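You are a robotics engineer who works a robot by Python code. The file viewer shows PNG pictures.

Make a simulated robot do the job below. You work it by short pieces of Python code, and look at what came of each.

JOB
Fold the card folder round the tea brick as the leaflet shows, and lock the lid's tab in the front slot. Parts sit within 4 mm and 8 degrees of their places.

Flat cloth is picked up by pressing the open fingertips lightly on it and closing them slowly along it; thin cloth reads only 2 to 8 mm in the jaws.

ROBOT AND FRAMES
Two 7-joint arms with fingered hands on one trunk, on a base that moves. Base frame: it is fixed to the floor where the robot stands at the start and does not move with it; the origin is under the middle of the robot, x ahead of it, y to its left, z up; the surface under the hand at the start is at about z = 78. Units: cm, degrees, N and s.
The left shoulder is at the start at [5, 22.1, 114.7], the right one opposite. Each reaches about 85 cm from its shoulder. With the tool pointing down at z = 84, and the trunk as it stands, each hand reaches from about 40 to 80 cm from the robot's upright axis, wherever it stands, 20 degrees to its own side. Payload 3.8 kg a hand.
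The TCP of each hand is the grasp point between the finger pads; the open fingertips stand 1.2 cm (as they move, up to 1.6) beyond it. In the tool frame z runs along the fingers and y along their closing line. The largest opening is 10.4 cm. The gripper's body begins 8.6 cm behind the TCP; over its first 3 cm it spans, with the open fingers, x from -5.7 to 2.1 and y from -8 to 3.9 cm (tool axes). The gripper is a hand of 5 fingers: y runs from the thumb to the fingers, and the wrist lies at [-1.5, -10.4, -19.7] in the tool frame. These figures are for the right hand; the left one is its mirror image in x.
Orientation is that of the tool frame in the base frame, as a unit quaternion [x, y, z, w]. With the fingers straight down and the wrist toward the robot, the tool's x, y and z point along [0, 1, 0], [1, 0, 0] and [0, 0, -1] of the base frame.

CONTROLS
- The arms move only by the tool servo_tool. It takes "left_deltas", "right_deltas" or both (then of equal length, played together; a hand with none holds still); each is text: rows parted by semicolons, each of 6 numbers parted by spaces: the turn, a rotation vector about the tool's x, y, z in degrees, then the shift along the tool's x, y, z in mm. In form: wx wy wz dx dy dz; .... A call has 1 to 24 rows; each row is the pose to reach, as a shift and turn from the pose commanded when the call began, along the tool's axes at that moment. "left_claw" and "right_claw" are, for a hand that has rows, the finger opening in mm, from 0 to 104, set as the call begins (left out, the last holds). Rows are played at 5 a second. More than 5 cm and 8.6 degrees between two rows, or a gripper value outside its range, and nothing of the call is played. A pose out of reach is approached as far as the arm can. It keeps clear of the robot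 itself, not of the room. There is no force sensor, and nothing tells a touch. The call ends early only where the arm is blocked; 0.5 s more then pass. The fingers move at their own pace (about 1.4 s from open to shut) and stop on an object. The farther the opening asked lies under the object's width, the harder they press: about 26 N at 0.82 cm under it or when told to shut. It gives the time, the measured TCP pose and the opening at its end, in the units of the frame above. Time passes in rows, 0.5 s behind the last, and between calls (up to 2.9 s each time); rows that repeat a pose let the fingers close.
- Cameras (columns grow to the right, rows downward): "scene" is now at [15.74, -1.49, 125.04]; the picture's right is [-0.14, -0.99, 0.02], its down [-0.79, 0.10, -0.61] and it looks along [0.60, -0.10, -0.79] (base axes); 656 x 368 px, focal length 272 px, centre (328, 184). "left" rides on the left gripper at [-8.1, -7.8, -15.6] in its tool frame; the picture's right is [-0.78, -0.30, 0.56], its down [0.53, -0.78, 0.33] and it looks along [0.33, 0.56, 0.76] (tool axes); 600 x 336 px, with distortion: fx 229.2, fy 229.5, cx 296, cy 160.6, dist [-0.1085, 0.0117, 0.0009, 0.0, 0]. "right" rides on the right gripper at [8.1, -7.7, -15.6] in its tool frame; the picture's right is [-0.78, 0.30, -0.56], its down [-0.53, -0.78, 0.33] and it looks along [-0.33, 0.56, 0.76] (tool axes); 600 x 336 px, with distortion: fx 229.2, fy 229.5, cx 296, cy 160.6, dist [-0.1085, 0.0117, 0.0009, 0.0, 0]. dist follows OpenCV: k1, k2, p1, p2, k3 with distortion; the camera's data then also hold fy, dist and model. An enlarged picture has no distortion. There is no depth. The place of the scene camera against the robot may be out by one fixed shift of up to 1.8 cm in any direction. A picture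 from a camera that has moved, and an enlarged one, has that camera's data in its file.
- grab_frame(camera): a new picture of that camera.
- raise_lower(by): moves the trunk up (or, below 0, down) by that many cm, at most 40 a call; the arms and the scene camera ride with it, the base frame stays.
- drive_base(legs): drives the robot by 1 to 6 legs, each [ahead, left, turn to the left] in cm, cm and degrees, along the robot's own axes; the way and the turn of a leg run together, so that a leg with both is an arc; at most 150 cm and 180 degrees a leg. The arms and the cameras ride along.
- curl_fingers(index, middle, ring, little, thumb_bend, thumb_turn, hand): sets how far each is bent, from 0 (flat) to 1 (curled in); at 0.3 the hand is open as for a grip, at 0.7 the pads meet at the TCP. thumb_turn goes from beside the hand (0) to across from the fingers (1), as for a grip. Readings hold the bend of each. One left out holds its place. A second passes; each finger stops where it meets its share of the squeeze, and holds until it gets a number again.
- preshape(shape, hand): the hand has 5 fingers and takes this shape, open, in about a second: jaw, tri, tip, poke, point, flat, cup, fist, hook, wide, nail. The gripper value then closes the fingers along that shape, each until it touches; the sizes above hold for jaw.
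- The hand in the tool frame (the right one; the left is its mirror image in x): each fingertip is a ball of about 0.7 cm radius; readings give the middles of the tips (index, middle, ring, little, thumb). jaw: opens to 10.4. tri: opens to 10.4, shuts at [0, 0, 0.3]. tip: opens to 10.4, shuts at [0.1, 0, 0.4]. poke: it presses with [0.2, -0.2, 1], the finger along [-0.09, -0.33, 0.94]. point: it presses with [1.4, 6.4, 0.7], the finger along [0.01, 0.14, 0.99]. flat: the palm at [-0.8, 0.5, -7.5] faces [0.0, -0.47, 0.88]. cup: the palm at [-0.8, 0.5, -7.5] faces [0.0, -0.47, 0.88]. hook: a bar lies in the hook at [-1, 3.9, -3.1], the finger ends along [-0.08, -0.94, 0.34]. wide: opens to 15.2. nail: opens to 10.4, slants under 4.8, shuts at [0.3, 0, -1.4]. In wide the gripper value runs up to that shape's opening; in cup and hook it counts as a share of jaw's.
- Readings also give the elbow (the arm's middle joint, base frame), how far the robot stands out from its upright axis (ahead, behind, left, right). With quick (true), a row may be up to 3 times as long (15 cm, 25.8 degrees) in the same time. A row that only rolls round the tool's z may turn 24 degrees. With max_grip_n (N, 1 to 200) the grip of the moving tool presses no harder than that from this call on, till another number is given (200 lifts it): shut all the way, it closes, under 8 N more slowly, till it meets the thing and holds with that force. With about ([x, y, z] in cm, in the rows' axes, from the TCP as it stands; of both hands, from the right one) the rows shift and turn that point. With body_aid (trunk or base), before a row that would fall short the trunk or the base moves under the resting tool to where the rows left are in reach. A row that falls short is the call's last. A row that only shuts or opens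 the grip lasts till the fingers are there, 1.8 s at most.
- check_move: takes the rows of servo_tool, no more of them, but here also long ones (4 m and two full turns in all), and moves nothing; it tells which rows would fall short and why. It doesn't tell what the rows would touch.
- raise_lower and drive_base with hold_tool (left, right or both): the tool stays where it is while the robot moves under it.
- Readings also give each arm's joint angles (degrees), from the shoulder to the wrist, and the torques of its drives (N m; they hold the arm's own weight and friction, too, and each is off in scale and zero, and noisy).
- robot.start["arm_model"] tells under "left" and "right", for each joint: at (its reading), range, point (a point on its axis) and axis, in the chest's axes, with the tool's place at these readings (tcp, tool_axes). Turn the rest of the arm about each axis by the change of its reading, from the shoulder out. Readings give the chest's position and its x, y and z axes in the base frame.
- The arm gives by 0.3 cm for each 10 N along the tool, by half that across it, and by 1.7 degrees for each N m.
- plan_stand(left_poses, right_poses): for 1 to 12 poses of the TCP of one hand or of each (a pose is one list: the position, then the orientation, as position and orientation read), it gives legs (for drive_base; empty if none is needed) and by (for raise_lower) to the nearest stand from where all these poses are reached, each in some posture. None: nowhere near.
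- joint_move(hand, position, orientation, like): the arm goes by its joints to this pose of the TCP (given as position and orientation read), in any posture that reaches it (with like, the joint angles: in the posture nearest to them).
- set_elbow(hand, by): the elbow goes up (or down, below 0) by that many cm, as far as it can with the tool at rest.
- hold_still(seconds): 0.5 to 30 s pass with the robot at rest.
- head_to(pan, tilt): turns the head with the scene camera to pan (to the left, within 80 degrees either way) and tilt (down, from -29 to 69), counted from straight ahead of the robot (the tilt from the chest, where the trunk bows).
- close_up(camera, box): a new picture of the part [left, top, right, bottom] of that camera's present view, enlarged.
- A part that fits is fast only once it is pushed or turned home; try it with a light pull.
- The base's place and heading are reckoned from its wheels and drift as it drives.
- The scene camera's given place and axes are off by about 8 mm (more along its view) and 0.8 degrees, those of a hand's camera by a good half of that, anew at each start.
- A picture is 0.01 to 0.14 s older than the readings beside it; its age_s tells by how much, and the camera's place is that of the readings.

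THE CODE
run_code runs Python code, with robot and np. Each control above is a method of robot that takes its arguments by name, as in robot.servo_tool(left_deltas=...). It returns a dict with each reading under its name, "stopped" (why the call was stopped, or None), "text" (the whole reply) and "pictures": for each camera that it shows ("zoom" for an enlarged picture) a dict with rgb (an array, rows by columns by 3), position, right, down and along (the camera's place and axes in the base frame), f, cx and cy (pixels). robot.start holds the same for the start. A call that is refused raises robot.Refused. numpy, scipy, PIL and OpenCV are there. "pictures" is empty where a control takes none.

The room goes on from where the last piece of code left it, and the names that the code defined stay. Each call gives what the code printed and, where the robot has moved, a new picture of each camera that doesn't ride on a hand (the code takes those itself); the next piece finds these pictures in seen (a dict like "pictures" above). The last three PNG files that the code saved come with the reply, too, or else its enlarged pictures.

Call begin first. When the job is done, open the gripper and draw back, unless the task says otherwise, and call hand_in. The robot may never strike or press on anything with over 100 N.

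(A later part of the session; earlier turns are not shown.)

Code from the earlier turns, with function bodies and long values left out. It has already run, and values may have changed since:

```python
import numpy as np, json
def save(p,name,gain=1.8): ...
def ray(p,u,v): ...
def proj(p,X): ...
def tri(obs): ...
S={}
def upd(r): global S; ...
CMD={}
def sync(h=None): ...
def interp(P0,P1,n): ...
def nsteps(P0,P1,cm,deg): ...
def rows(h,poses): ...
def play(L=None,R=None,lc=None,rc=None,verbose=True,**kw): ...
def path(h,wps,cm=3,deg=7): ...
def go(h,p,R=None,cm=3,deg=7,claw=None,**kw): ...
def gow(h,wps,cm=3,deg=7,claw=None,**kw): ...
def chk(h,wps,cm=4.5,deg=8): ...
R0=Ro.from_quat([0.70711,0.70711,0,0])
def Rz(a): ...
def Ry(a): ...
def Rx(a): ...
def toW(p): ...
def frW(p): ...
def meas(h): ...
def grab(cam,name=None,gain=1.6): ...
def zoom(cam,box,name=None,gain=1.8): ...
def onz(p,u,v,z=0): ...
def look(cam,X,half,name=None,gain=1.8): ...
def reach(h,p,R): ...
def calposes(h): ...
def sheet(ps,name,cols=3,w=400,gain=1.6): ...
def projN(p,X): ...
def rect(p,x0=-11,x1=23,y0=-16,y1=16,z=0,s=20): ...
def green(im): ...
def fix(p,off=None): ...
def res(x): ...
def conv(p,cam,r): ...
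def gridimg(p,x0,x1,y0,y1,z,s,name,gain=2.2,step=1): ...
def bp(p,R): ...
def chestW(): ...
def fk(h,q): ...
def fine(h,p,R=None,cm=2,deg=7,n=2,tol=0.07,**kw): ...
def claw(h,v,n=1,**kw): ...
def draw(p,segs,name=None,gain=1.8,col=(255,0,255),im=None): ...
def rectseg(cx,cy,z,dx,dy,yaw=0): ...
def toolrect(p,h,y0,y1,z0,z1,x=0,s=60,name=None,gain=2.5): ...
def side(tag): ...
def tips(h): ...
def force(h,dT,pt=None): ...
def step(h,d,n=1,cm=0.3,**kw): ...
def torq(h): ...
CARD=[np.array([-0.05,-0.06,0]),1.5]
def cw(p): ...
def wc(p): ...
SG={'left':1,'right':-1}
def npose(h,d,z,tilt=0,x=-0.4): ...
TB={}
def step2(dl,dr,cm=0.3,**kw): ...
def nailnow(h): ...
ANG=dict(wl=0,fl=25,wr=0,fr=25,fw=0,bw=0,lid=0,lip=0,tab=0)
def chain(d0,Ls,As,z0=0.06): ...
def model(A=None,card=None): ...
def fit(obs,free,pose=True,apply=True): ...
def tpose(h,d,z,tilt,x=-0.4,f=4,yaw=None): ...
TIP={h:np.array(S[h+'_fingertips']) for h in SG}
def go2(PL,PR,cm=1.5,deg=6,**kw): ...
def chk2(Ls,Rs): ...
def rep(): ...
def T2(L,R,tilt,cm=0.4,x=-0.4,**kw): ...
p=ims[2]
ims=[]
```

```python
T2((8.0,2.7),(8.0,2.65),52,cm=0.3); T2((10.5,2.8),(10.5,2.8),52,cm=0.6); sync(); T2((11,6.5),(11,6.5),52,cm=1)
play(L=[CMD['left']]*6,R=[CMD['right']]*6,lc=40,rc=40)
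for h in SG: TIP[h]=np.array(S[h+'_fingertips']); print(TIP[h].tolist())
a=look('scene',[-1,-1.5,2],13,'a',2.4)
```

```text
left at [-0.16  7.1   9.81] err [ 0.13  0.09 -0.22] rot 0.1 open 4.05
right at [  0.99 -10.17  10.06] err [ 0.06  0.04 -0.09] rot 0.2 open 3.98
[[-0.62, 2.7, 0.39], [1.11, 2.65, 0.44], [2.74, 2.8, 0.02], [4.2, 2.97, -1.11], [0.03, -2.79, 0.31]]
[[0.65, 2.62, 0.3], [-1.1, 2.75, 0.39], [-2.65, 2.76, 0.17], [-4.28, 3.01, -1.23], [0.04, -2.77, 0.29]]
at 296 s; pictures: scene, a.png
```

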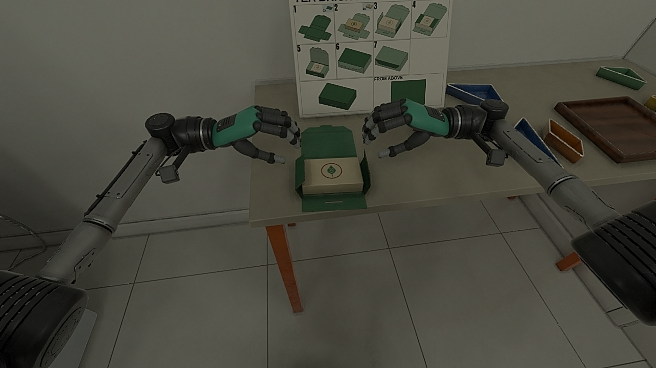

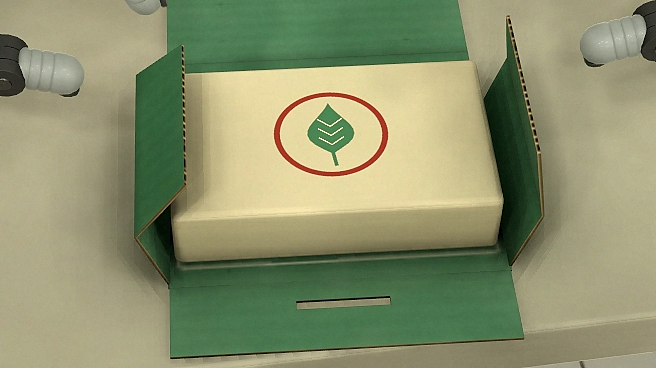

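```python
p=a
fit([(p,'fwl',170,358),(p,'fwr',524,338),(p,'lf1',135,237),(p,'rf1',544,216),(p,'lf2',186,185),(p,'rf2',540,153),(p,'lb2',183,44),(p,'rb2',508,15),(p,'lb1',136,74)],['wl','fl','wr','fr'])
print(wc(onz(p,331,134,3.1)))
sync(); T2((7.9,5.7),(9.0,5.35),50,cm=0.7)
for h in SG: TB[h]=torq(h)
ims=[]
for L,R in [((7.3,5.4),(7.8,5.45)),((6.8,5.3),(6.6,5.4)),((5.8,4.95),(5.6,5.1)),((5.0,4.5),(5.0,4.55)),((4.7,4.15),(4.7,4.15))]:
    T2(L,R,50,cm=0.3); rep(); ims.append(look('scene',[-1,-1.5,2],13))
sheet(ims,'a',3,500,2.4)
```

```text
card [array([ 0.58, -1.61,  0.  ]), np.float64(4.324778100799135)] {'wl': np.float64(70.4), 'fl': np.float64(63.1), 'wr': np.float64(72.0), 'fr': np.float64(26.5)} res [ 0.   -0.02 -0.02  0.01 -0.01  0.01  0.01 -0.   -0.    0.   -0.01  0.    0.01 -0.01  0.01 -0.02  0.01  0.04]
[0.13 0.04 3.1 ]
l tip [-0.37  7.25  5.52] F [-0.1  1.   0.2] | r tip [-0.48 -7.72  5.62] F [-0.1  0.1  0.1]
l tip [-0.34  6.83  5.31] F [0.1 0.9 0.5] | r tip [-0.54 -6.63  5.62] F [ 0.2 -0.2  0.2]
l tip [-0.4   5.69  4.96] F [0.1 0.7 0.4] | r tip [-0.3  -5.67  5.16] F [ 0.3 -1.1  0.5]
l tip [-0.54  5.01  4.62] F [0.5 0.1 0.4] | r tip [-0.38 -5.07  4.63] F [-0.3 -1.9  1.7]
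l tip [-0.56  4.6   4.14] F [-0.2  1.6  1.9] | r tip [-0.33 -4.61  4.27] F [ 0.3 -2.   2. ]
at 304 s; pictures: scene, a.png
```

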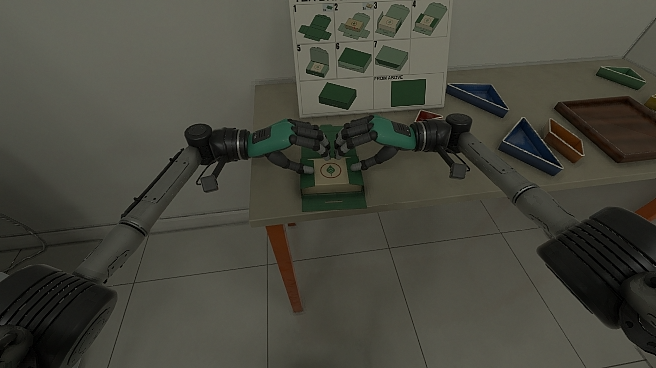

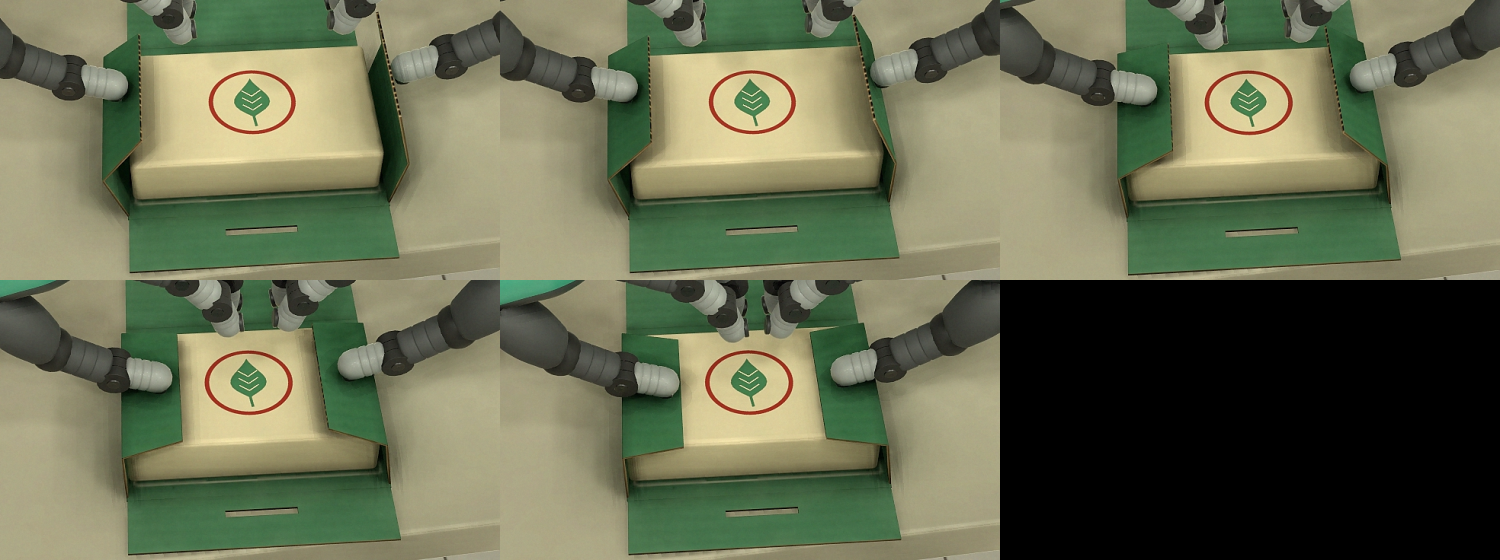

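```python
T2((4.7,3.85),(4.7,3.85),50,cm=0.2); rep(); upd(robot.hold_still(seconds=1.5)); rep()
T2((5.2,4.9),(5.2,4.9),50,cm=0.3); T2((7,6.8),(7,6.8),50,cm=0.5); sync(); T2((16,11),(16,11),40,cm=2)
a=look('scene',[-1,-1.5,2],13,'a',2.4)
b=look('scene',[20,-4,0],22); gridimg(b,8,32,-24,16,0.05,25,'b',2.0);
```

```text
l tip [-0.56  4.54  4.16] F [-0.5  2.4  3.1] | r tip [-0.44 -4.69  4.16] F [ 0.6 -1.8  3.6]
l tip [-0.59  4.65  4.16] F [0.3 1.3 4.7] | r tip [-0.45 -4.86  4.11] F [-0.3 -1.3  4.5]
at 310 s; pictures: scene, a.png, b.png
```

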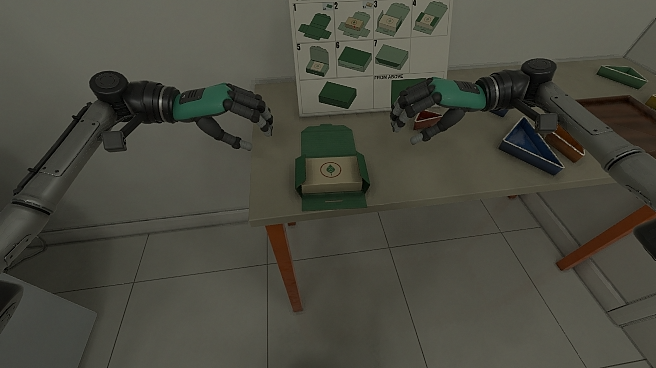

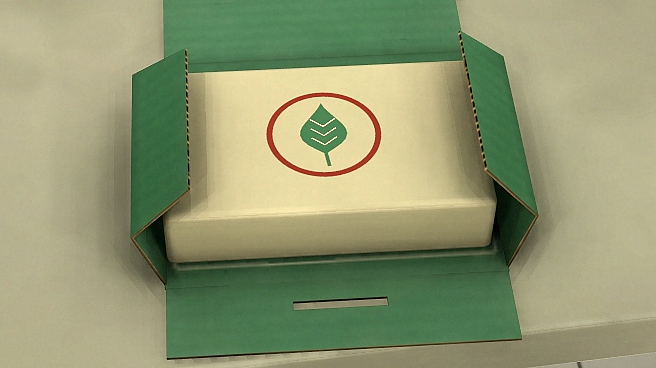

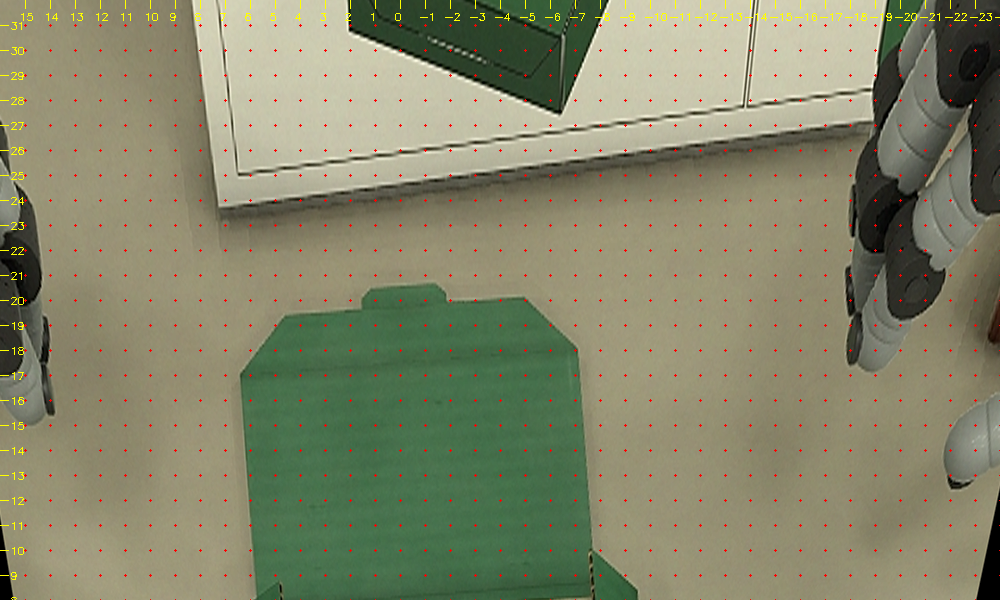

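```python
p=a
fit([(p,'fwl',167,359),(p,'fwr',521,339),(p,'lf1',131,237),(p,'rf1',538,216),(p,'lf2',189,189),(p,'rf2',488,169),(p,'lb2',186,49),(p,'rb2',460,31),(p,'lb1',132,74),(p,'rb1',503,56)],['wl','fl','wr','fr'])
print('brick',wc(onz(p,324,134,3.1)))
print('table edge',onz(p,655,320,0),onz(p,521,336,0),onz(p,300,362,0))
sync(); T2((11,5),(11,5),50,cm=1.5); T2((10,2.7),(10,2.7),50,cm=1); sync(); T2((9.2,2.6),(9.2,2.6),50)
for h in SG: TB[h]=torq(h)
T2((7.6,2.65),(7.6,2.65),50,cm=0.3); rep(); T2((7.05,2.65),(7.05,2.65),50,cm=0.2); rep()
c0,y0=CARD[0].copy(),CARD[1]; c1=np.array([-2.0,-1.9,0]); y1=8.0
Ls=[];Rs=[]
for t in np.linspace(0,1,13)[1:]:
    CARD[0]=c0+(c1-c0)*t; CARD[1]=y0+(y1-y0)*t
    Ls.append(tpose('left',7.05,2.65,50)); Rs.append(tpose('right',7.05,2.65,50))
play(L=Ls,R=Rs); rep()
T2((8.2,2.7),(8.2,2.7),50,cm=0.3); T2((10.5,2.8),(10.5,2.8),50,cm=0.6); sync(); T2((16,10),(16,10),40,cm=2)
a=look('scene',cw([-1,0,2]),14,'a',2.4)
```

```text
card [array([ 0.59, -1.6 ,  0.  ]), np.float64(4.3327432911488595)] {'wl': np.float64(70.2), 'fl': np.float64(70.4), 'wr': np.float64(74.6), 'fr': np.float64(59.4)} res [-0.02 -0.03  0.01 -0.01 -0.01  0.02  0.01 -0.02  0.01  0.02 -0.02  0.01 -0.   -0.04 -0.   -0.04  0.01  0.04  0.01  0.03]
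brick [0.14 0.2  3.1 ]
table edge [ -6.06 -14.22   0.  ] [-6.87 -8.97  0.  ] [-8.14 -0.51  0.  ]
l tip [-0.34  7.84  2.83] F [-0.6  0.5 -0. ] | r tip [-0.12 -7.56  2.52] F [-0.3 -0.9  0.2]
l tip [-0.29  7.52  2.88] F [-0.7  2.4  0. ] | r tip [-0.31 -7.14  2.47] F [-0.3 -2.9  0.6]
left at [-3.15  3.74  5.07] err [0.04 0.26 0.08] rot 0.2 open 4.11
right at [-1.5  -7.45  4.77] err [ 0.09 -0.06 -0.19] rot 0.4 open 3.9
l tip [-0.36  7.33  2.72] F [ 0.1  2.9 -0.6] | r tip [-0.33 -7.19  2.5 ] F [ 0.8 -3.3 -0.6]
at 324 s; pictures: scene, a.png
```

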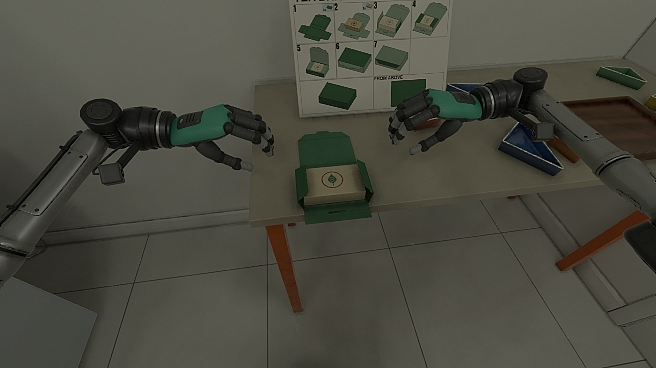

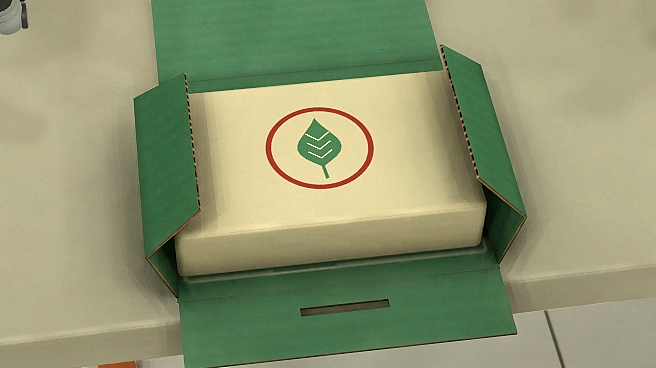

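```python
p=a
fit([(p,'sl1',301,316),(p,'sr1',389,306),(p,'fwr',517,333),(p,'lf1',145,259),(p,'rf1',527,217),(p,'lf2',200,209),(p,'rf2',477,175),(p,'lb2',186,73),(p,'rb2',441,44),(p,'lb1',134,98),(p,'rb1',481,65)],['wl','fl','wr','fr'])
print('brick',wc(onz(p,320,148,3.1)))
def hp(h,pt,yaw,tilt,f=4,roll=0,tip=None):
    R=Rz(CARD[1])*Rz(yaw)*Ry(-tilt)*Rx(roll)*R0
    return cw(pt)-R.apply(TIP[h][f] if tip is None else tip),R
upd(robot.preshape(shape='poke',hand='left')); upd(robot.hold_still(seconds=2)); TIP['left']=np.array(S['left_fingertips']); print(TIP['left'].tolist()); sync()
Ls=[hp('left',[0,3.2,9],-90,15,0),hp('left',[0,3.2,3.8],-90,15,0),hp('left',[0,3.2,3.8],-90,15,0),hp('left',[0,3.2,3.8],-90,15,0)]
Rs=[hp('right',[-11,-8,6],45,48),hp('right',[-9.2,-4,-1],45,48),hp('right',[-7,-4,2.2],45,48),hp('right',[-4.8,-4,2.6],45,48)]
print(chk2(Ls,Rs))
```

```text
card [array([-2.03, -1.95,  0.  ]), np.float64(7.780509743769764)] {'wl': np.float64(69.5), 'fl': np.float64(71.9), 'wr': np.float64(75.5), 'fr': np.float64(59.2)} res [ 0.02  0.01  0.01  0.04 -0.   -0.   -0.   -0.09 -0.02 -0.02  0.02  0.04  0.05  0.08 -0.02 -0.03 -0.01 -0.03 -0.02  0.   -0.02 -0.01]
brick [0.08 0.22 3.1 ]
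[[-0.22, 0.23, 0.33], [0.91, -0.32, -4.62], [2.53, -0.69, -5.53], [3.69, -0.82, -6.26], [-0.61, -0.31, -4.09]]
every row is in reach
left fingertips at the last pose, as now bent (base frame): [[50.9, 12.8, 81.7], [52.1, 14.4, 86.5], [53.8, 14.8, 87.2], [55.0, 15.0, 87.8], [50.6, 14.3, 85.9]]
right fingertips at the last pose, as now bent (base frame): [[47.9, 8.7, 84.5], [49.0, 7.4, 84.5], [49.9, 6.1, 84.8], [50.3, 4.3, 85.8], [45.4, 5.8, 80.5]]
at 327 s; pictures: scene
```

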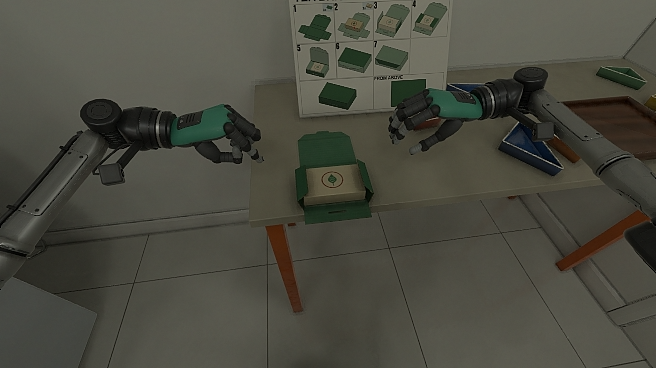

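```python
gow('left',[hp('left',[0,8,11],-90,25,0),hp('left',[0,3.5,8],-90,15,0)],cm=2)
fine('left',*hp('left',[0,3.5,4.3],-90,15,0),cm=0.8); TB['left']=torq('left')
for i in range(6):
    step('left',[0,0,-0.15]); F=force('left',torq('left')-TB['left']); print(wc(tips('left')[0]),F)
    if F[2]>3.5: break
claw('right',70,6); TIP['right']=np.array(S['right_fingertips']); sync('right')
gow('right',[hp('right',[-10,-12,8],45,48),hp('right',[-11,-3.5,5],25,48),hp('right',[-10,-3.5,-0.7],25,48)],cm=1.5,deg=5)
fine('right',*hp('right',[-9.3,-3.5,-0.7],25,48),cm=0.5); TB['right']=torq('right')
print(wc(tips('right')))
a=look('scene',cw([-4,0,2]),14,'a',2.4); b=look('right',cw([-7,-2,0]),12,'b',1.8)
```

```text
left at [-2.29  1.93  8.13] err [ 0.03  0.09 -0.13] rot 0.3 open 0.0
left at [-2.22  1.93  4.58] err [0.1  0.08 0.02] rot 0.3 open 0.0
[0.19 3.68 4.06] [-0.78  0.45  0.66]
[0.25 3.61 4.01] [-0.83  0.29  0.6 ]
[0.26 3.79 3.88] [-0.65  0.75  0.41]
[0.19 3.66 3.78] [-0.56 -0.09  2.08]
[0.2  3.64 3.77] [-1.28  0.22  4.86]
right at [ -0.34 -15.55  11.89] err [-0.03 -0.02 -0.02] rot 0.0 open 6.78
right at [-9.24 -5.44  2.63] err [-0.01 -0.11  0.01] rot 0.1 open 6.78
right at [-8.47 -5.18  2.51] err [ 0.07  0.06 -0.11] rot 0.1 open 6.78
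[[-4.23 -0.48  5.31]
 [-3.61 -1.96  5.28]
 [-3.01 -3.57  5.48]
 [-3.16 -5.25  6.77]
 [-9.21 -3.45 -0.81]]
at 341 s; pictures: scene, a.png, b.png
```

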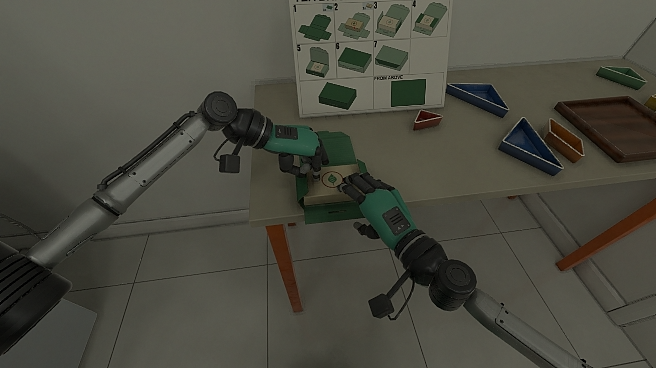

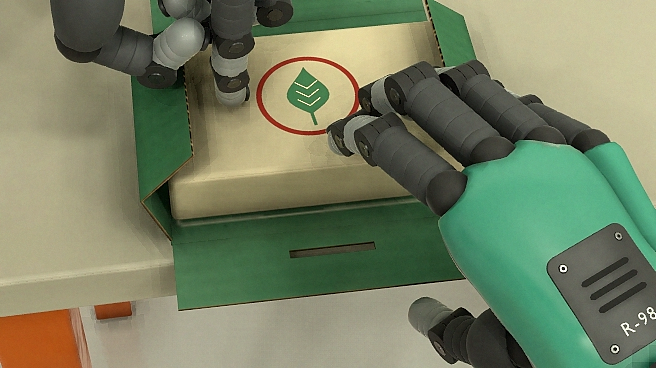

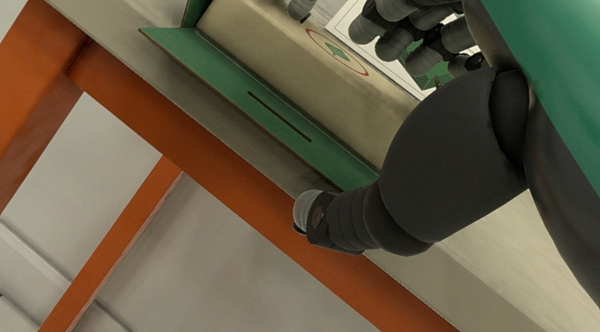

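```python
def rp(h,f): print(h[0],'tip',wc(tips(h)[f]),'F',np.round(Rz(-CARD[1]).apply(force(h,torq(h)-TB[h],tips(h)[f])),1),end=' | ')
ims=[]
for x,z in [(-8.6,-0.6),(-8.4,0.6),(-7.9,1.6),(-7.2,2.1),(-6.35,2.5),(-5.65,2.65)]:
    go('right',*hp('right',[x,-3.5,z],25,48),cm=0.3,verbose=False); rp('right',4); rp('left',0); print()
    ims.append(look('scene',cw([-4,0,2]),12))
sheet(ims,'a',3,500,2.4); b=look('right',cw([-5,-2,2]),10,'b',1.8)
```

```text
r tip [-8.7  -3.62 -0.7 ] F [-1.1 -0.5  0.5] | l tip [0.08 3.6  3.71] F [-0.9  0.4  3.5] | 
r tip [-8.74 -3.6   0.25] F [-0.8  0.7 -1.6] | l tip [0.09 3.6  3.71] F [-0.5  0.1  2.8] | 
r tip [-8.   -3.62  1.55] F [-2.4 -0.8 -1.2] | l tip [0.11 3.61 3.71] F [-0.6  0.   2.7] | 
r tip [-7.35 -3.5   1.93] F [-3.9 -0.5 -0.3] | l tip [0.11 3.57 3.71] F [-0.  -0.3  2.8] | 
r tip [-6.46 -3.66  2.35] F [-4.7 -0.6  0.2] | l tip [0.09 3.61 3.71] F [-0.1  0.2  3.4] | 
r tip [-5.82 -3.53  2.55] F [-5.  -0.6 -0.1] | l tip [0.11 3.64 3.77] F [ 0.2 -0.6  2.8] |
at 349 s; pictures: scene, a.png, b.png
```

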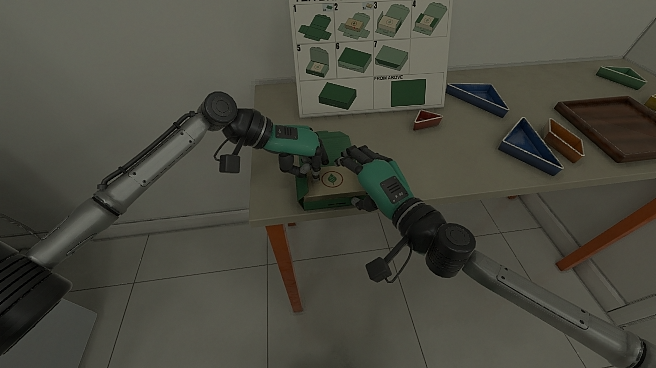

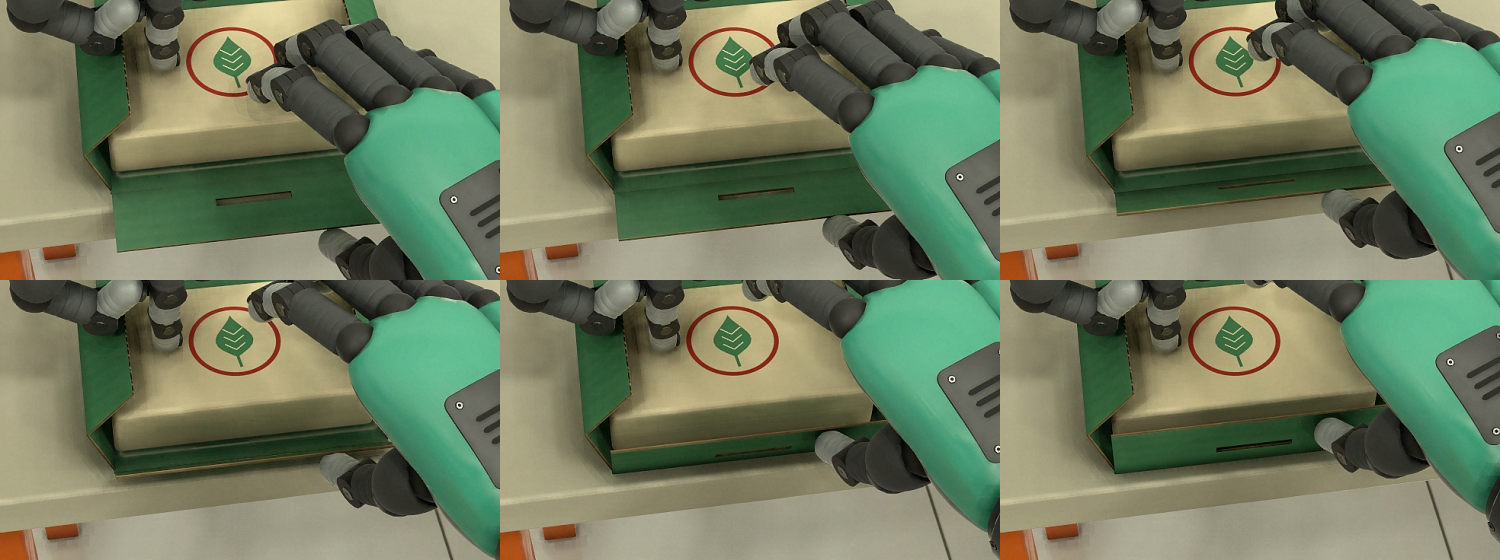

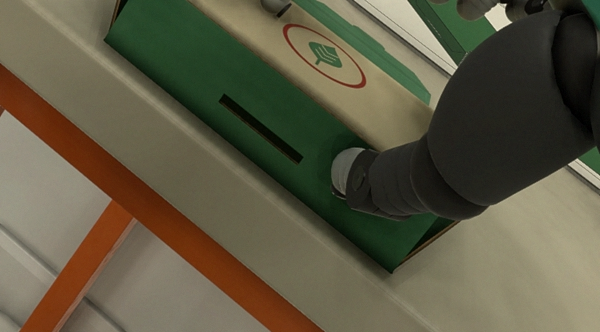

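```python
step('left',[0,0,-0.12]); ims=[]
for x,z in [(-5.3,2.7),(-4.95,2.65),(-4.65,2.6)]:
    go('right',*hp('right',[x,-3.5,z],25,48),cm=0.2,verbose=False); rp('right',4); rp('left',0); print()
    ims.append(look('scene',cw([-4,0,2]),12))
gow('right',[hp('right',[-6,-3.5,2.7],25,48),hp('right',[-8,-3.5,2.9],25,48)],cm=0.5,verbose=False)
gow('right',[hp('right',[-10,-6,7],35,45),hp('right',[-8,-16,10],45,35)],cm=2)
gow('left',[hp('left',[0,3.5,9],-90,15,0),hp('left',[0,13,12],-80,15,0)],cm=1.5)
sheet(ims,'b',3,500,2.4); a=look('scene',cw([-1,0,2]),13,'a',2.4)
```

```text
r tip [-5.15 -3.58  2.61] F [-6.2 -1.8  1. ] | l tip [0.07 3.64 3.8 ] F [-0.4  1.3  5.2] | 
r tip [-5.01 -3.58  2.5 ] F [-8.9 -2.8  1.8] | l tip [0.07 3.64 3.8 ] F [0.1 0.7 5. ] | 
r tip [-4.86 -3.73  2.47] F [-6.2 -0.3  1.6] | l tip [0.08 3.65 3.8 ] F [-0.1  1.1  4.7] | 
right at [ -5.76 -16.43  12.53] err [ 0.02 -0.19 -0.11] rot 0.3 open 6.91
left at [-3.69 11.38 12.32] err [-0.02  0.09  0.06] rot 0.4 open 0.0
at 359 s; pictures: scene, b.png, a.png
```

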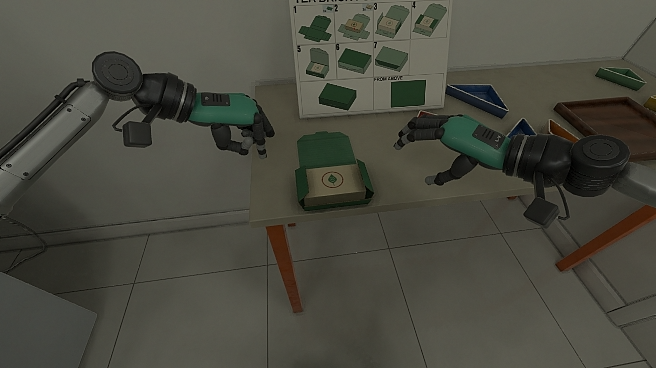

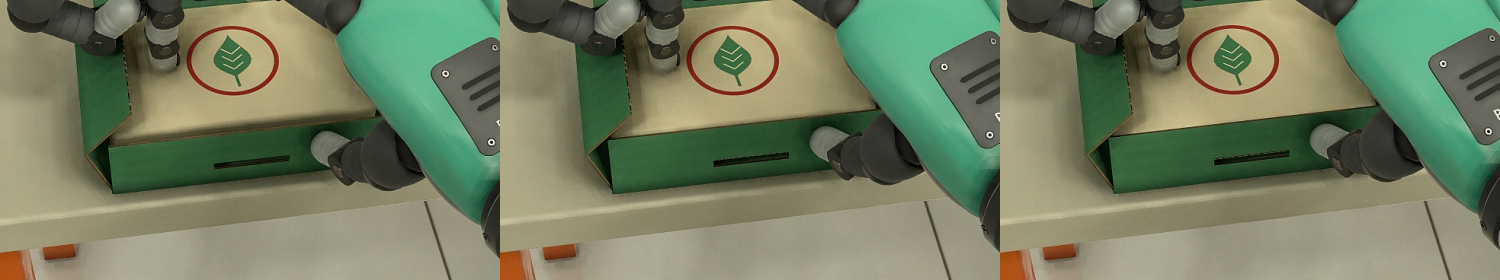

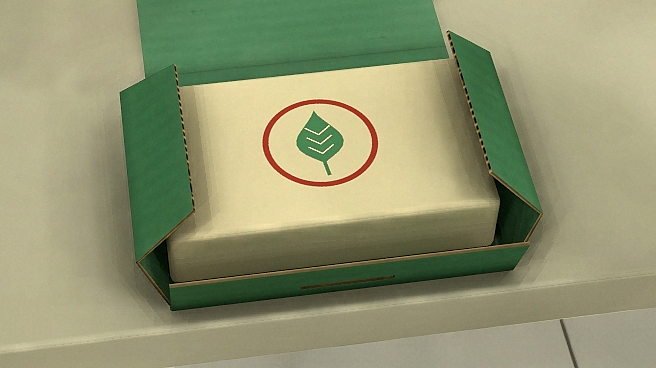

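```python
p=a; ANG['fw']=75
fit([(p,'fwl',169,285),(p,'fwr',529,244),(p,'fl0',171,309),(p,'fr0',512,269),(p,'lf1',136,262),(p,'rf1',543,213),(p,'lf2',194,210),(p,'rf2',490,171),(p,'lb2',175,65),(p,'rb2',448,31),(p,'lb1',120,92),(p,'rb1',489,52)],['wl','fl','wr','fr','fw'])
print('brick',wc(onz(p,320,143,3.1)))
b=look('scene',cw([17,0,0]),12); K,sg=model(); draw(b,sg,'b',2.2)
pl=grab('left','c'); ps=grab('scene')
print(onz(b,100,40,0))
```

```text
card [array([-1.91, -1.95,  0.  ]), np.float64(8.745907974750029)] {'wl': np.float64(69.9), 'fl': np.float64(71.2), 'wr': np.float64(75.1), 'fr': np.float64(59.6), 'fw': np.float64(70.4)} res [-0.    0.02  0.01 -0.02  0.01 -0.    0.   -0.02 -0.01 -0.01 -0.03  0.02  0.02  0.03  0.02  0.04  0.   -0.06 -0.03 -0.04 -0.02  0.01  0.03  0.02]
brick [0.1  0.21 3.1 ]
[23.41  9.72  0.  ]
at 359 s; pictures: b.png, c.png
```

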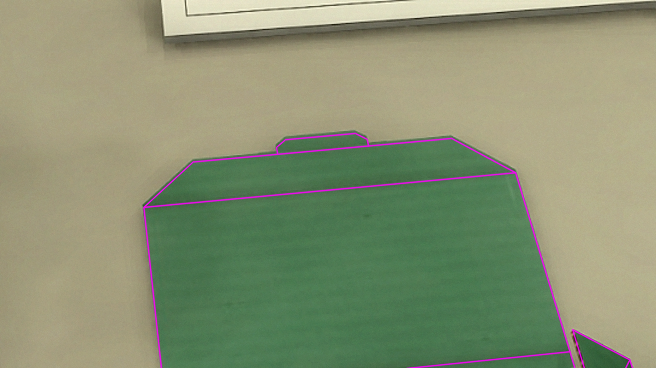

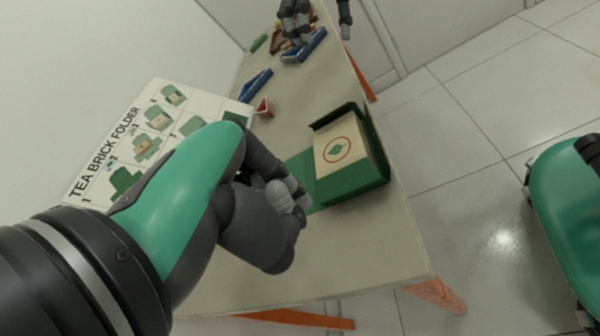

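```python
gow('right',[hp('right',[0,-16,16],20,10)],cm=2)
r=upd(robot.drive_base(legs=[[8,0,0]])); print(r['stopped'],S['robot x, y, heading']); sync()
upd(robot.preshape(shape='nail',hand='right')); claw('right',40,12); print(S['right_fingertips'])
upd(robot.curl_fingers(thumb_bend=1,hand='right'))
for i in range(3):
    upd(robot.hold_still(seconds=2)); print(S['right_fingertips'],S['right_bend'])
a=look('scene',meas('right')[0]+[0,0,3],10,'a',2.4); b=look('right',meas('right')[0],9,'b',2)
```

```text
right at [  4.11 -15.83  16.96] err [-0.03 -0.06 -0.02] rot 0.2 open 6.91
None [6.19, 21.72, -12.5]
right at [ 12.   -15.91  16.85] err [ 0.06 -0.06 -0.27] rot 0.1 open 4.1
[[0.05, 2.71, -1.37], [-0.9, -0.34, -4.78], [-2.5, -0.65, -5.56], [-3.73, -0.78, -6.16], [0.06, -2.83, -1.56]]
[[0.19, 2.78, -1.33], [-0.94, -0.32, -4.7], [-2.5, -0.65, -5.56], [-3.73, -0.78, -6.16], [0.97, 3.66, -3.47]] [0.63, 0.93, 0.95, 0.96, 1.0, 0.94]
[[0.19, 2.78, -1.33], [-0.94, -0.32, -4.7], [-2.5, -0.65, -5.56], [-3.73, -0.78, -6.16], [0.97, 3.66, -3.47]] [0.63, 0.93, 0.95, 0.96, 1.0, 0.94]
[[0.19, 2.78, -1.33], [-0.94, -0.32, -4.7], [-2.5, -0.65, -5.56], [-3.73, -0.78, -6.16], [0.97, 3.66, -3.47]] [0.63, 0.93, 0.95, 0.96, 1.0, 0.94]
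at 375 s; pictures: scene, a.png, b.png
```

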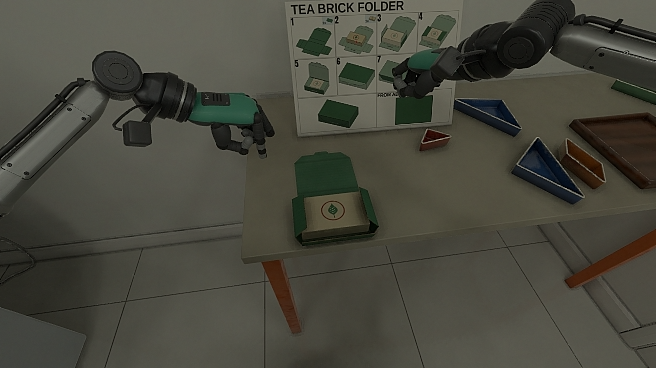

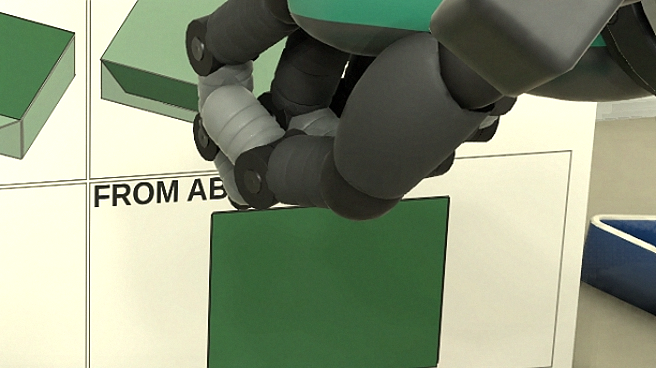

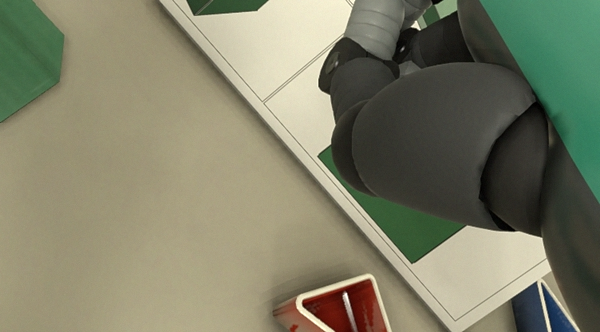

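```python
upd(robot.curl_fingers(thumb_bend=0.2,thumb_turn=0.0,hand='right'))
for i in range(3):
    upd(robot.hold_still(seconds=2)); print(S['right_fingertips'],S['right_bend'])
a=look('scene',meas('right')[0]+[0,0,3],14,'a',2.4); b=grab('right','b',2)
```

```text
[[0.13, 2.71, -1.4], [-0.94, -0.32, -4.7], [-2.5, -0.65, -5.56], [-3.73, -0.78, -6.16], [10.31, -4.41, -6.66]] [0.64, 0.93, 0.95, 0.96, 0.34, 0.17]
[[0.13, 2.71, -1.4], [-0.94, -0.32, -4.7], [-2.5, -0.65, -5.56], [-3.58, -0.78, -6.19], [10.75, -3.6, -8.44]] [0.64, 0.93, 0.95, 0.96, 0.22, 0.03]
[[0.13, 2.71, -1.4], [-0.94, -0.32, -4.7], [-2.5, -0.65, -5.56], [-3.58, -0.78, -6.19], [10.75, -3.6, -8.44]] [0.64, 0.93, 0.95, 0.96, 0.22, 0.03]
at 382 s; pictures: scene, a.png, b.png
```

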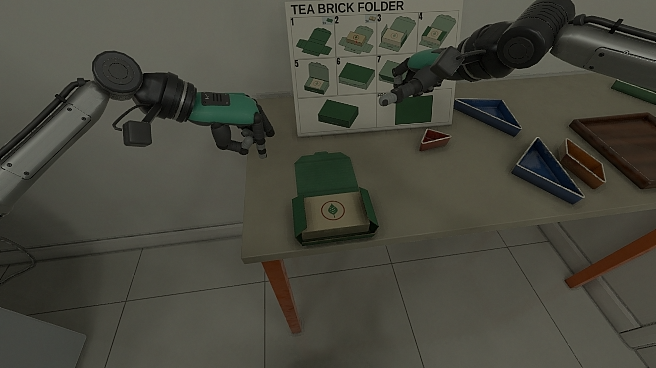

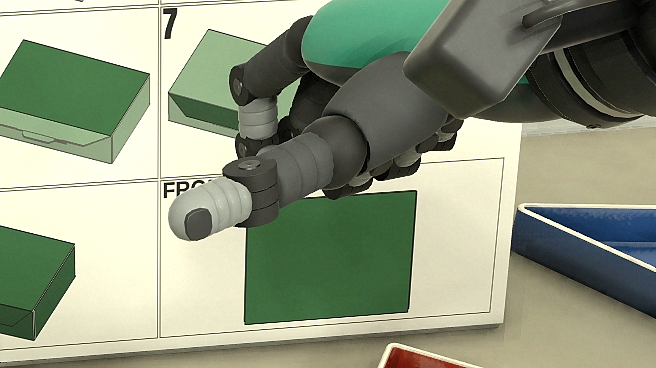

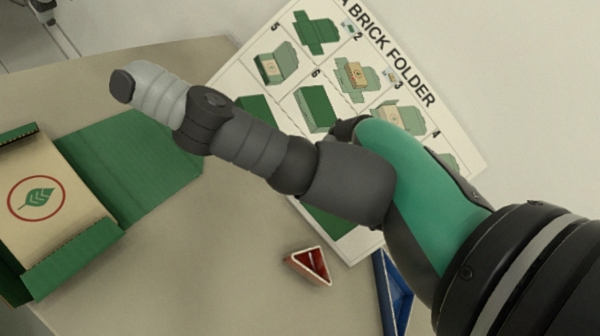

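```python
upd(robot.preshape(shape='nail',hand='right')); claw('right',40,15); print(S['right_fingertips'])
upd(robot.curl_fingers(thumb_bend=1,hand='right')); upd(robot.hold_still(seconds=3)); print(S['right_fingertips'],S['right_bend'])
def cardimg(p,x0,x1,y0,y1,z,s,name,gain=2.2):
    q=dict(p); q['position']=wc(p['position'])
    for k in('right','down','along'): q[k]=Rz(-CARD[1]).apply(p[k])
    return gridimg(q,x0,x1,y0,y1,z,s,name,gain)
b=look('scene',cw([17,0,0]),11); cardimg(b,12,28,-9,9,0.12,55,'b');
a=look('scene',cw([0,0,2]),13); draw(a,model()[1],'a',2.2);
```

```text
right at [ 12.   -15.91  16.85] err [ 0.06 -0.06 -0.27] rot 0.1 open 4.16
[[0.16, 2.82, -1.41], [-0.89, -0.39, -4.66], [-2.5, -0.65, -5.56], [-3.7, -0.82, -6.17], [0.27, -2.77, -1.5]]
[[0.08, 2.9, -1.42], [-0.86, -0.38, -4.66], [-2.5, -0.65, -5.56], [-3.7, -0.82, -6.17], [0.97, 3.61, -3.36]] [0.63, 0.93, 0.95, 0.96, 1.0, 0.94]
at 391 s; pictures: scene, b.png, a.png
```

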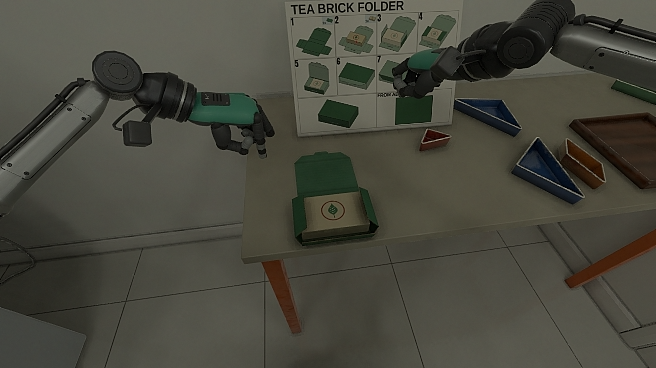

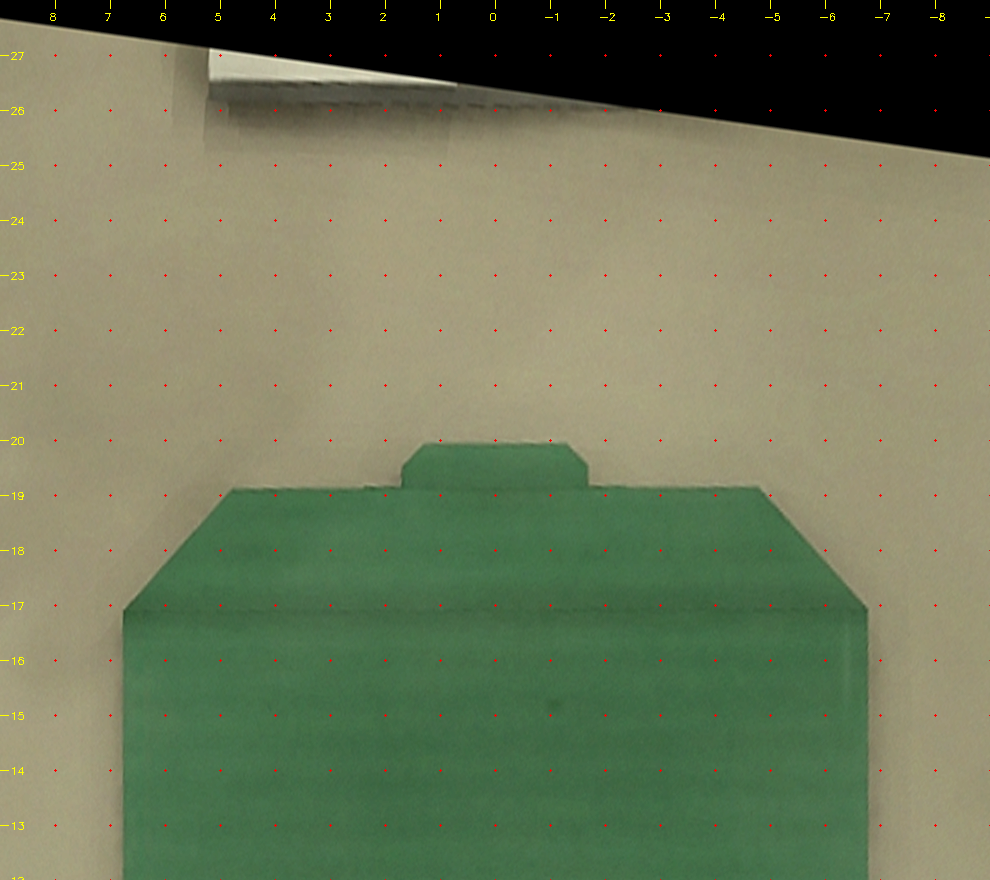

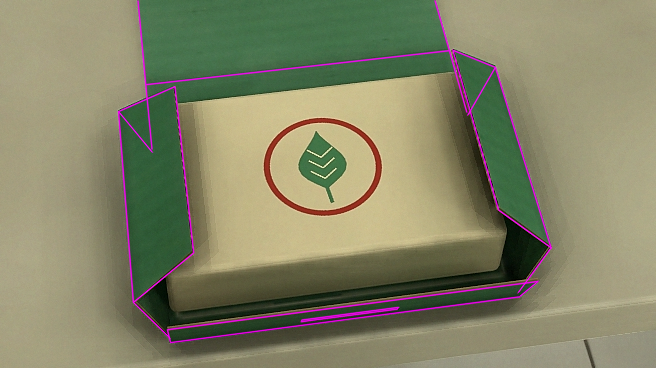

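```python
for h in SG: TIP[h]=np.array(S[h+'_fingertips'])
sync()
print(chk2([hp('left',[14,9,9],-80,25,0),hp('left',[15,5.4,0.8],-80,25,0)],[hp('right',[18,-3,9],5,0,0),hp('right',[20.8,-0.3,0.9],5,0,0)]))
gow('left',[hp('left',[13,11,10],-80,25,0),hp('left',[15,5.4,4],-80,25,0)],cm=2)
fine('left',*hp('left',[15,5.4,1.3],-80,25,0),cm=0.8); TB['left']=torq('left')
for i in range(8):
    step('left',[0,0,-0.15]); F=force('left',torq('left')-TB['left']); rp('left',0); print()
    if F[2]>5.5: break
gow('right',[hp('right',[18,-6,10],5,0,0),hp('right',[20.8,-0.3,4],5,0,0)],cm=2)
fine('right',*hp('right',[20.8,-0.3,1.4],5,0,0),cm=0.8); TB['right']=torq('right')
for i in range(8):
    step('right',[0,0,-0.13]); F=force('right',torq('right')-TB['right']); rp('right',0); print(S['right_fingertips'][0])
    if F[2]>2 and wc(tips('right')[0])[2]<1.0: break
a=look('scene',cw([18,1,1]),9,'a',2.4); b=look('left',cw([19,0,0.5]),6,'b',2); c=look('right',cw([19,0,0.5]),6,'c',2)
```

```text
every row is in reach
left fingertips at the last pose, as now bent (base frame): [[66.0, 14.0, 78.7], [67.0, 16.5, 83.1], [68.5, 17.4, 83.6], [69.6, 17.9, 84.2], [65.5, 16.1, 82.5]]
right fingertips at the last pose, as now bent (base frame): [[71.5, 7.8, 79.0], [68.2, 6.7, 82.3], [67.9, 5.1, 83.1], [67.8, 3.9, 83.8], [72.1, 8.7, 81.0]]
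left at [12.12  6.1   4.19] err [-0.14  0.04  0.02] rot 0.2 open 0.0
left at [12.37  6.07  1.63] err [0.11 0.01 0.16] rot 0.3 open 0.0
l tip [15.05  5.34  1.23] F [-0.9  0.5  1. ] | 
l tip [15.03  5.53  0.99] F [ 0.  -0.1  0.5] | 
l tip [15.06  5.47  0.87] F [-0.4  0.4  0.5] | 
l tip [15.17  5.6   0.75] F [-0.6  0.   2.7] | 
l tip [15.17  5.6   0.74] F [-1.3  0.6  5.1] | 
l tip [15.17  5.6   0.73] F [-1.5  0.4  6.3] | 
right at [15.82  0.16  2.56] err [-0.07  0.02 -0.02] rot 0.5 open 0.8
right at [16.02  0.02 -0.06] err [ 0.12 -0.12 -0.04] rot 0.2 open 0.8
r tip [20.89 -0.3   1.33] F [-1.6 -0.5  1.6] | [0.08, 2.9, -1.42]
r tip [20.87 -0.3   1.17] F [-2.2 -0.9  2.2] | [0.08, 2.9, -1.42]
r tip [20.84 -0.37  1.12] F [-1.7 -0.4  1.6] | [0.08, 2.9, -1.42]
r tip [20.93 -0.26  0.86] F [-1.9 -0.4  2.1] | [0.08, 2.9, -1.42]
at 406 s; pictures: scene, a.png, b.png, c.png
```

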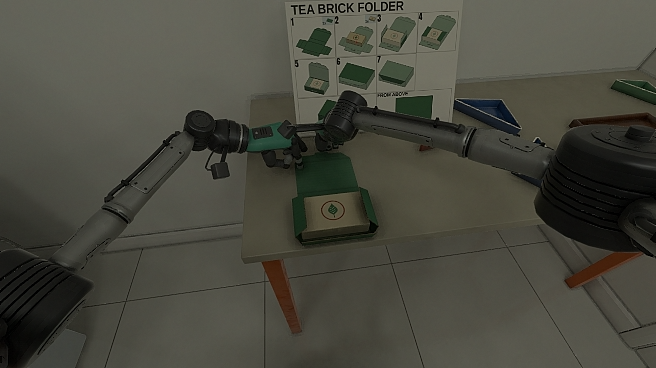

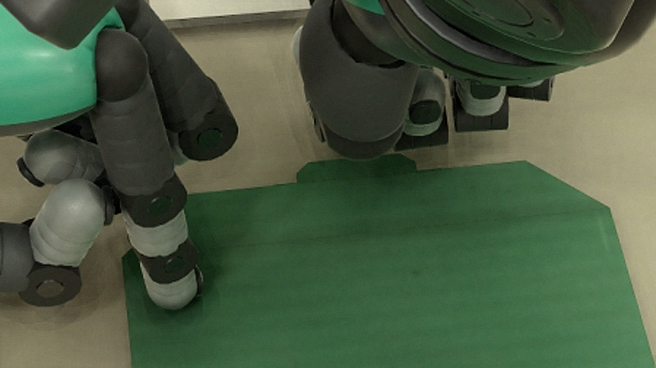

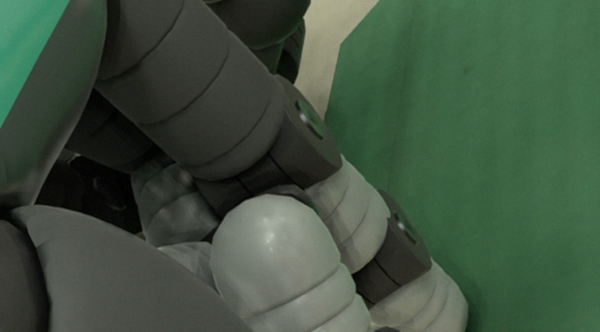

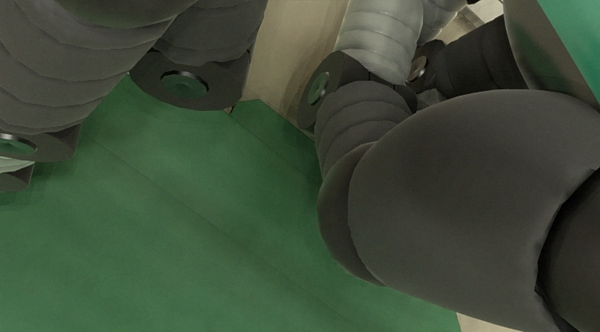

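```python
TB['right']=torq('right')
def cstep(h,d,cm=0.2): return step(h,Rz(CARD[1]).apply(np.array(d,float)),cm=cm)
def Fc(h,f): return Rz(-CARD[1]).apply(force(h,torq(h)-TB[h],tips(h)[f]))
for i in range(4):
    cstep('right',[0,0,-0.12]); rp('right',0); print(S['right_fingertips'][0])
    if Fc('right',0)[2]>1.3: break
for i in range(8):
    cstep('right',[-0.15,0,0]); rp('right',0); print(S['right_fingertips'][0])
    if Fc('right',0)[0]>4.5: break
a=look('scene',cw([18,0,1]),6,'a',2.6); c=look('right',cw([19,1,0.5]),5,'c',2)
```

```text
r tip [21.06 -0.28  0.79] F [ 0.4 -0.2 -0.6] | [0.08, 2.9, -1.42]
r tip [20.91 -0.27  0.76] F [ 0.2 -0.7  2.9] | [0.08, 2.9, -1.42]
r tip [20.85 -0.42  0.66] F [ 1.7 -0.2  2.6] | [0.08, 2.9, -1.42]
r tip [20.87 -0.28  0.79] F [ 2.4 -0.2  2.2] | [0.08, 2.9, -1.42]
r tip [20.59 -0.23  0.69] F [1.2 0.2 3.2] | [0.08, 2.9, -1.42]
r tip [20.37 -0.36  0.62] F [1.2 0.6 3.2] | [0.08, 2.9, -1.42]
r tip [20.22 -0.42  0.77] F [2.8 0.  2.5] | [0.08, 2.9, -1.42]
r tip [20.32 -0.25  0.75] F [3.5 0.7 3.2] | [0.16, 3.01, -1.38]
r tip [20.21 -0.32  0.68] F [ 4.5 -0.2  2.3] | [0.13, 3.11, -1.37]
at 411 s; pictures: scene, a.png, c.png
```

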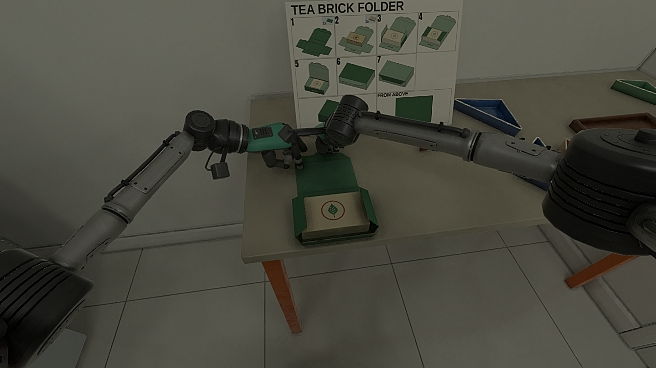

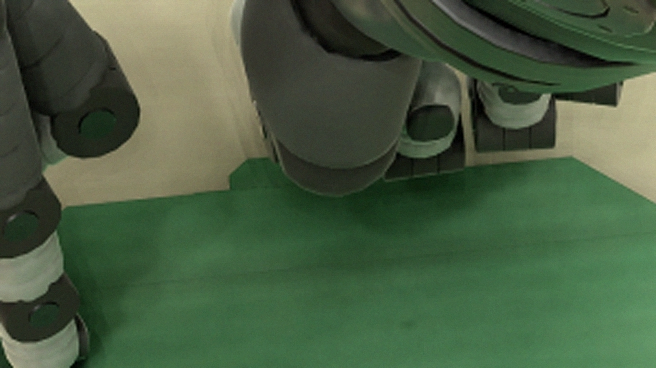

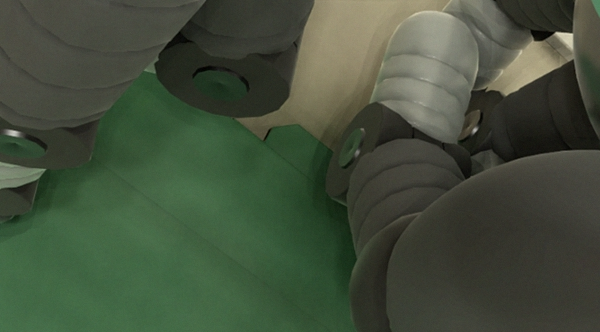

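```python
ims=[]
def view(): 
    ims.append(look('right',cw([19.1,1.2,0.4]),3.2)); ims.append(look('scene',cw([19,0.5,0.4]),4))
for d in [(-0.08,0,0.3),(-0.08,0,0.2),(-0.12,0,0.12),(-0.15,0,0.08),(-0.15,0,0.05),(-0.15,0,0.03)]:
    cstep('right',d); rp('right',0); print(S['right_fingertips'][0]); view()
sheet(ims,'a',4,400,2.5)
```

```text
r tip [20.2  -0.37  0.72] F [ 5.2  0.  -0.3] | [0.1, 3.16, -1.28]
r tip [20.22 -0.46  0.82] F [ 4.7 -0.  -1.5] | [0.03, 3.21, -1.23]
r tip [20.08 -0.42  0.95] F [ 6.3  0.8 -2.6] | [0.03, 3.21, -1.23]
r tip [19.89 -0.5   0.94] F [ 5.5 -0.1 -1. ] | [0.03, 3.21, -1.23]
r tip [19.73 -0.52  0.99] F [ 6.   0.  -2.2] | [0.03, 3.21, -1.23]
r tip [19.76 -0.4   1.27] F [ 6.3 -0.4 -1.1] | [0.11, 3.27, -1.31]
at 415 s; pictures: scene, a.png
```

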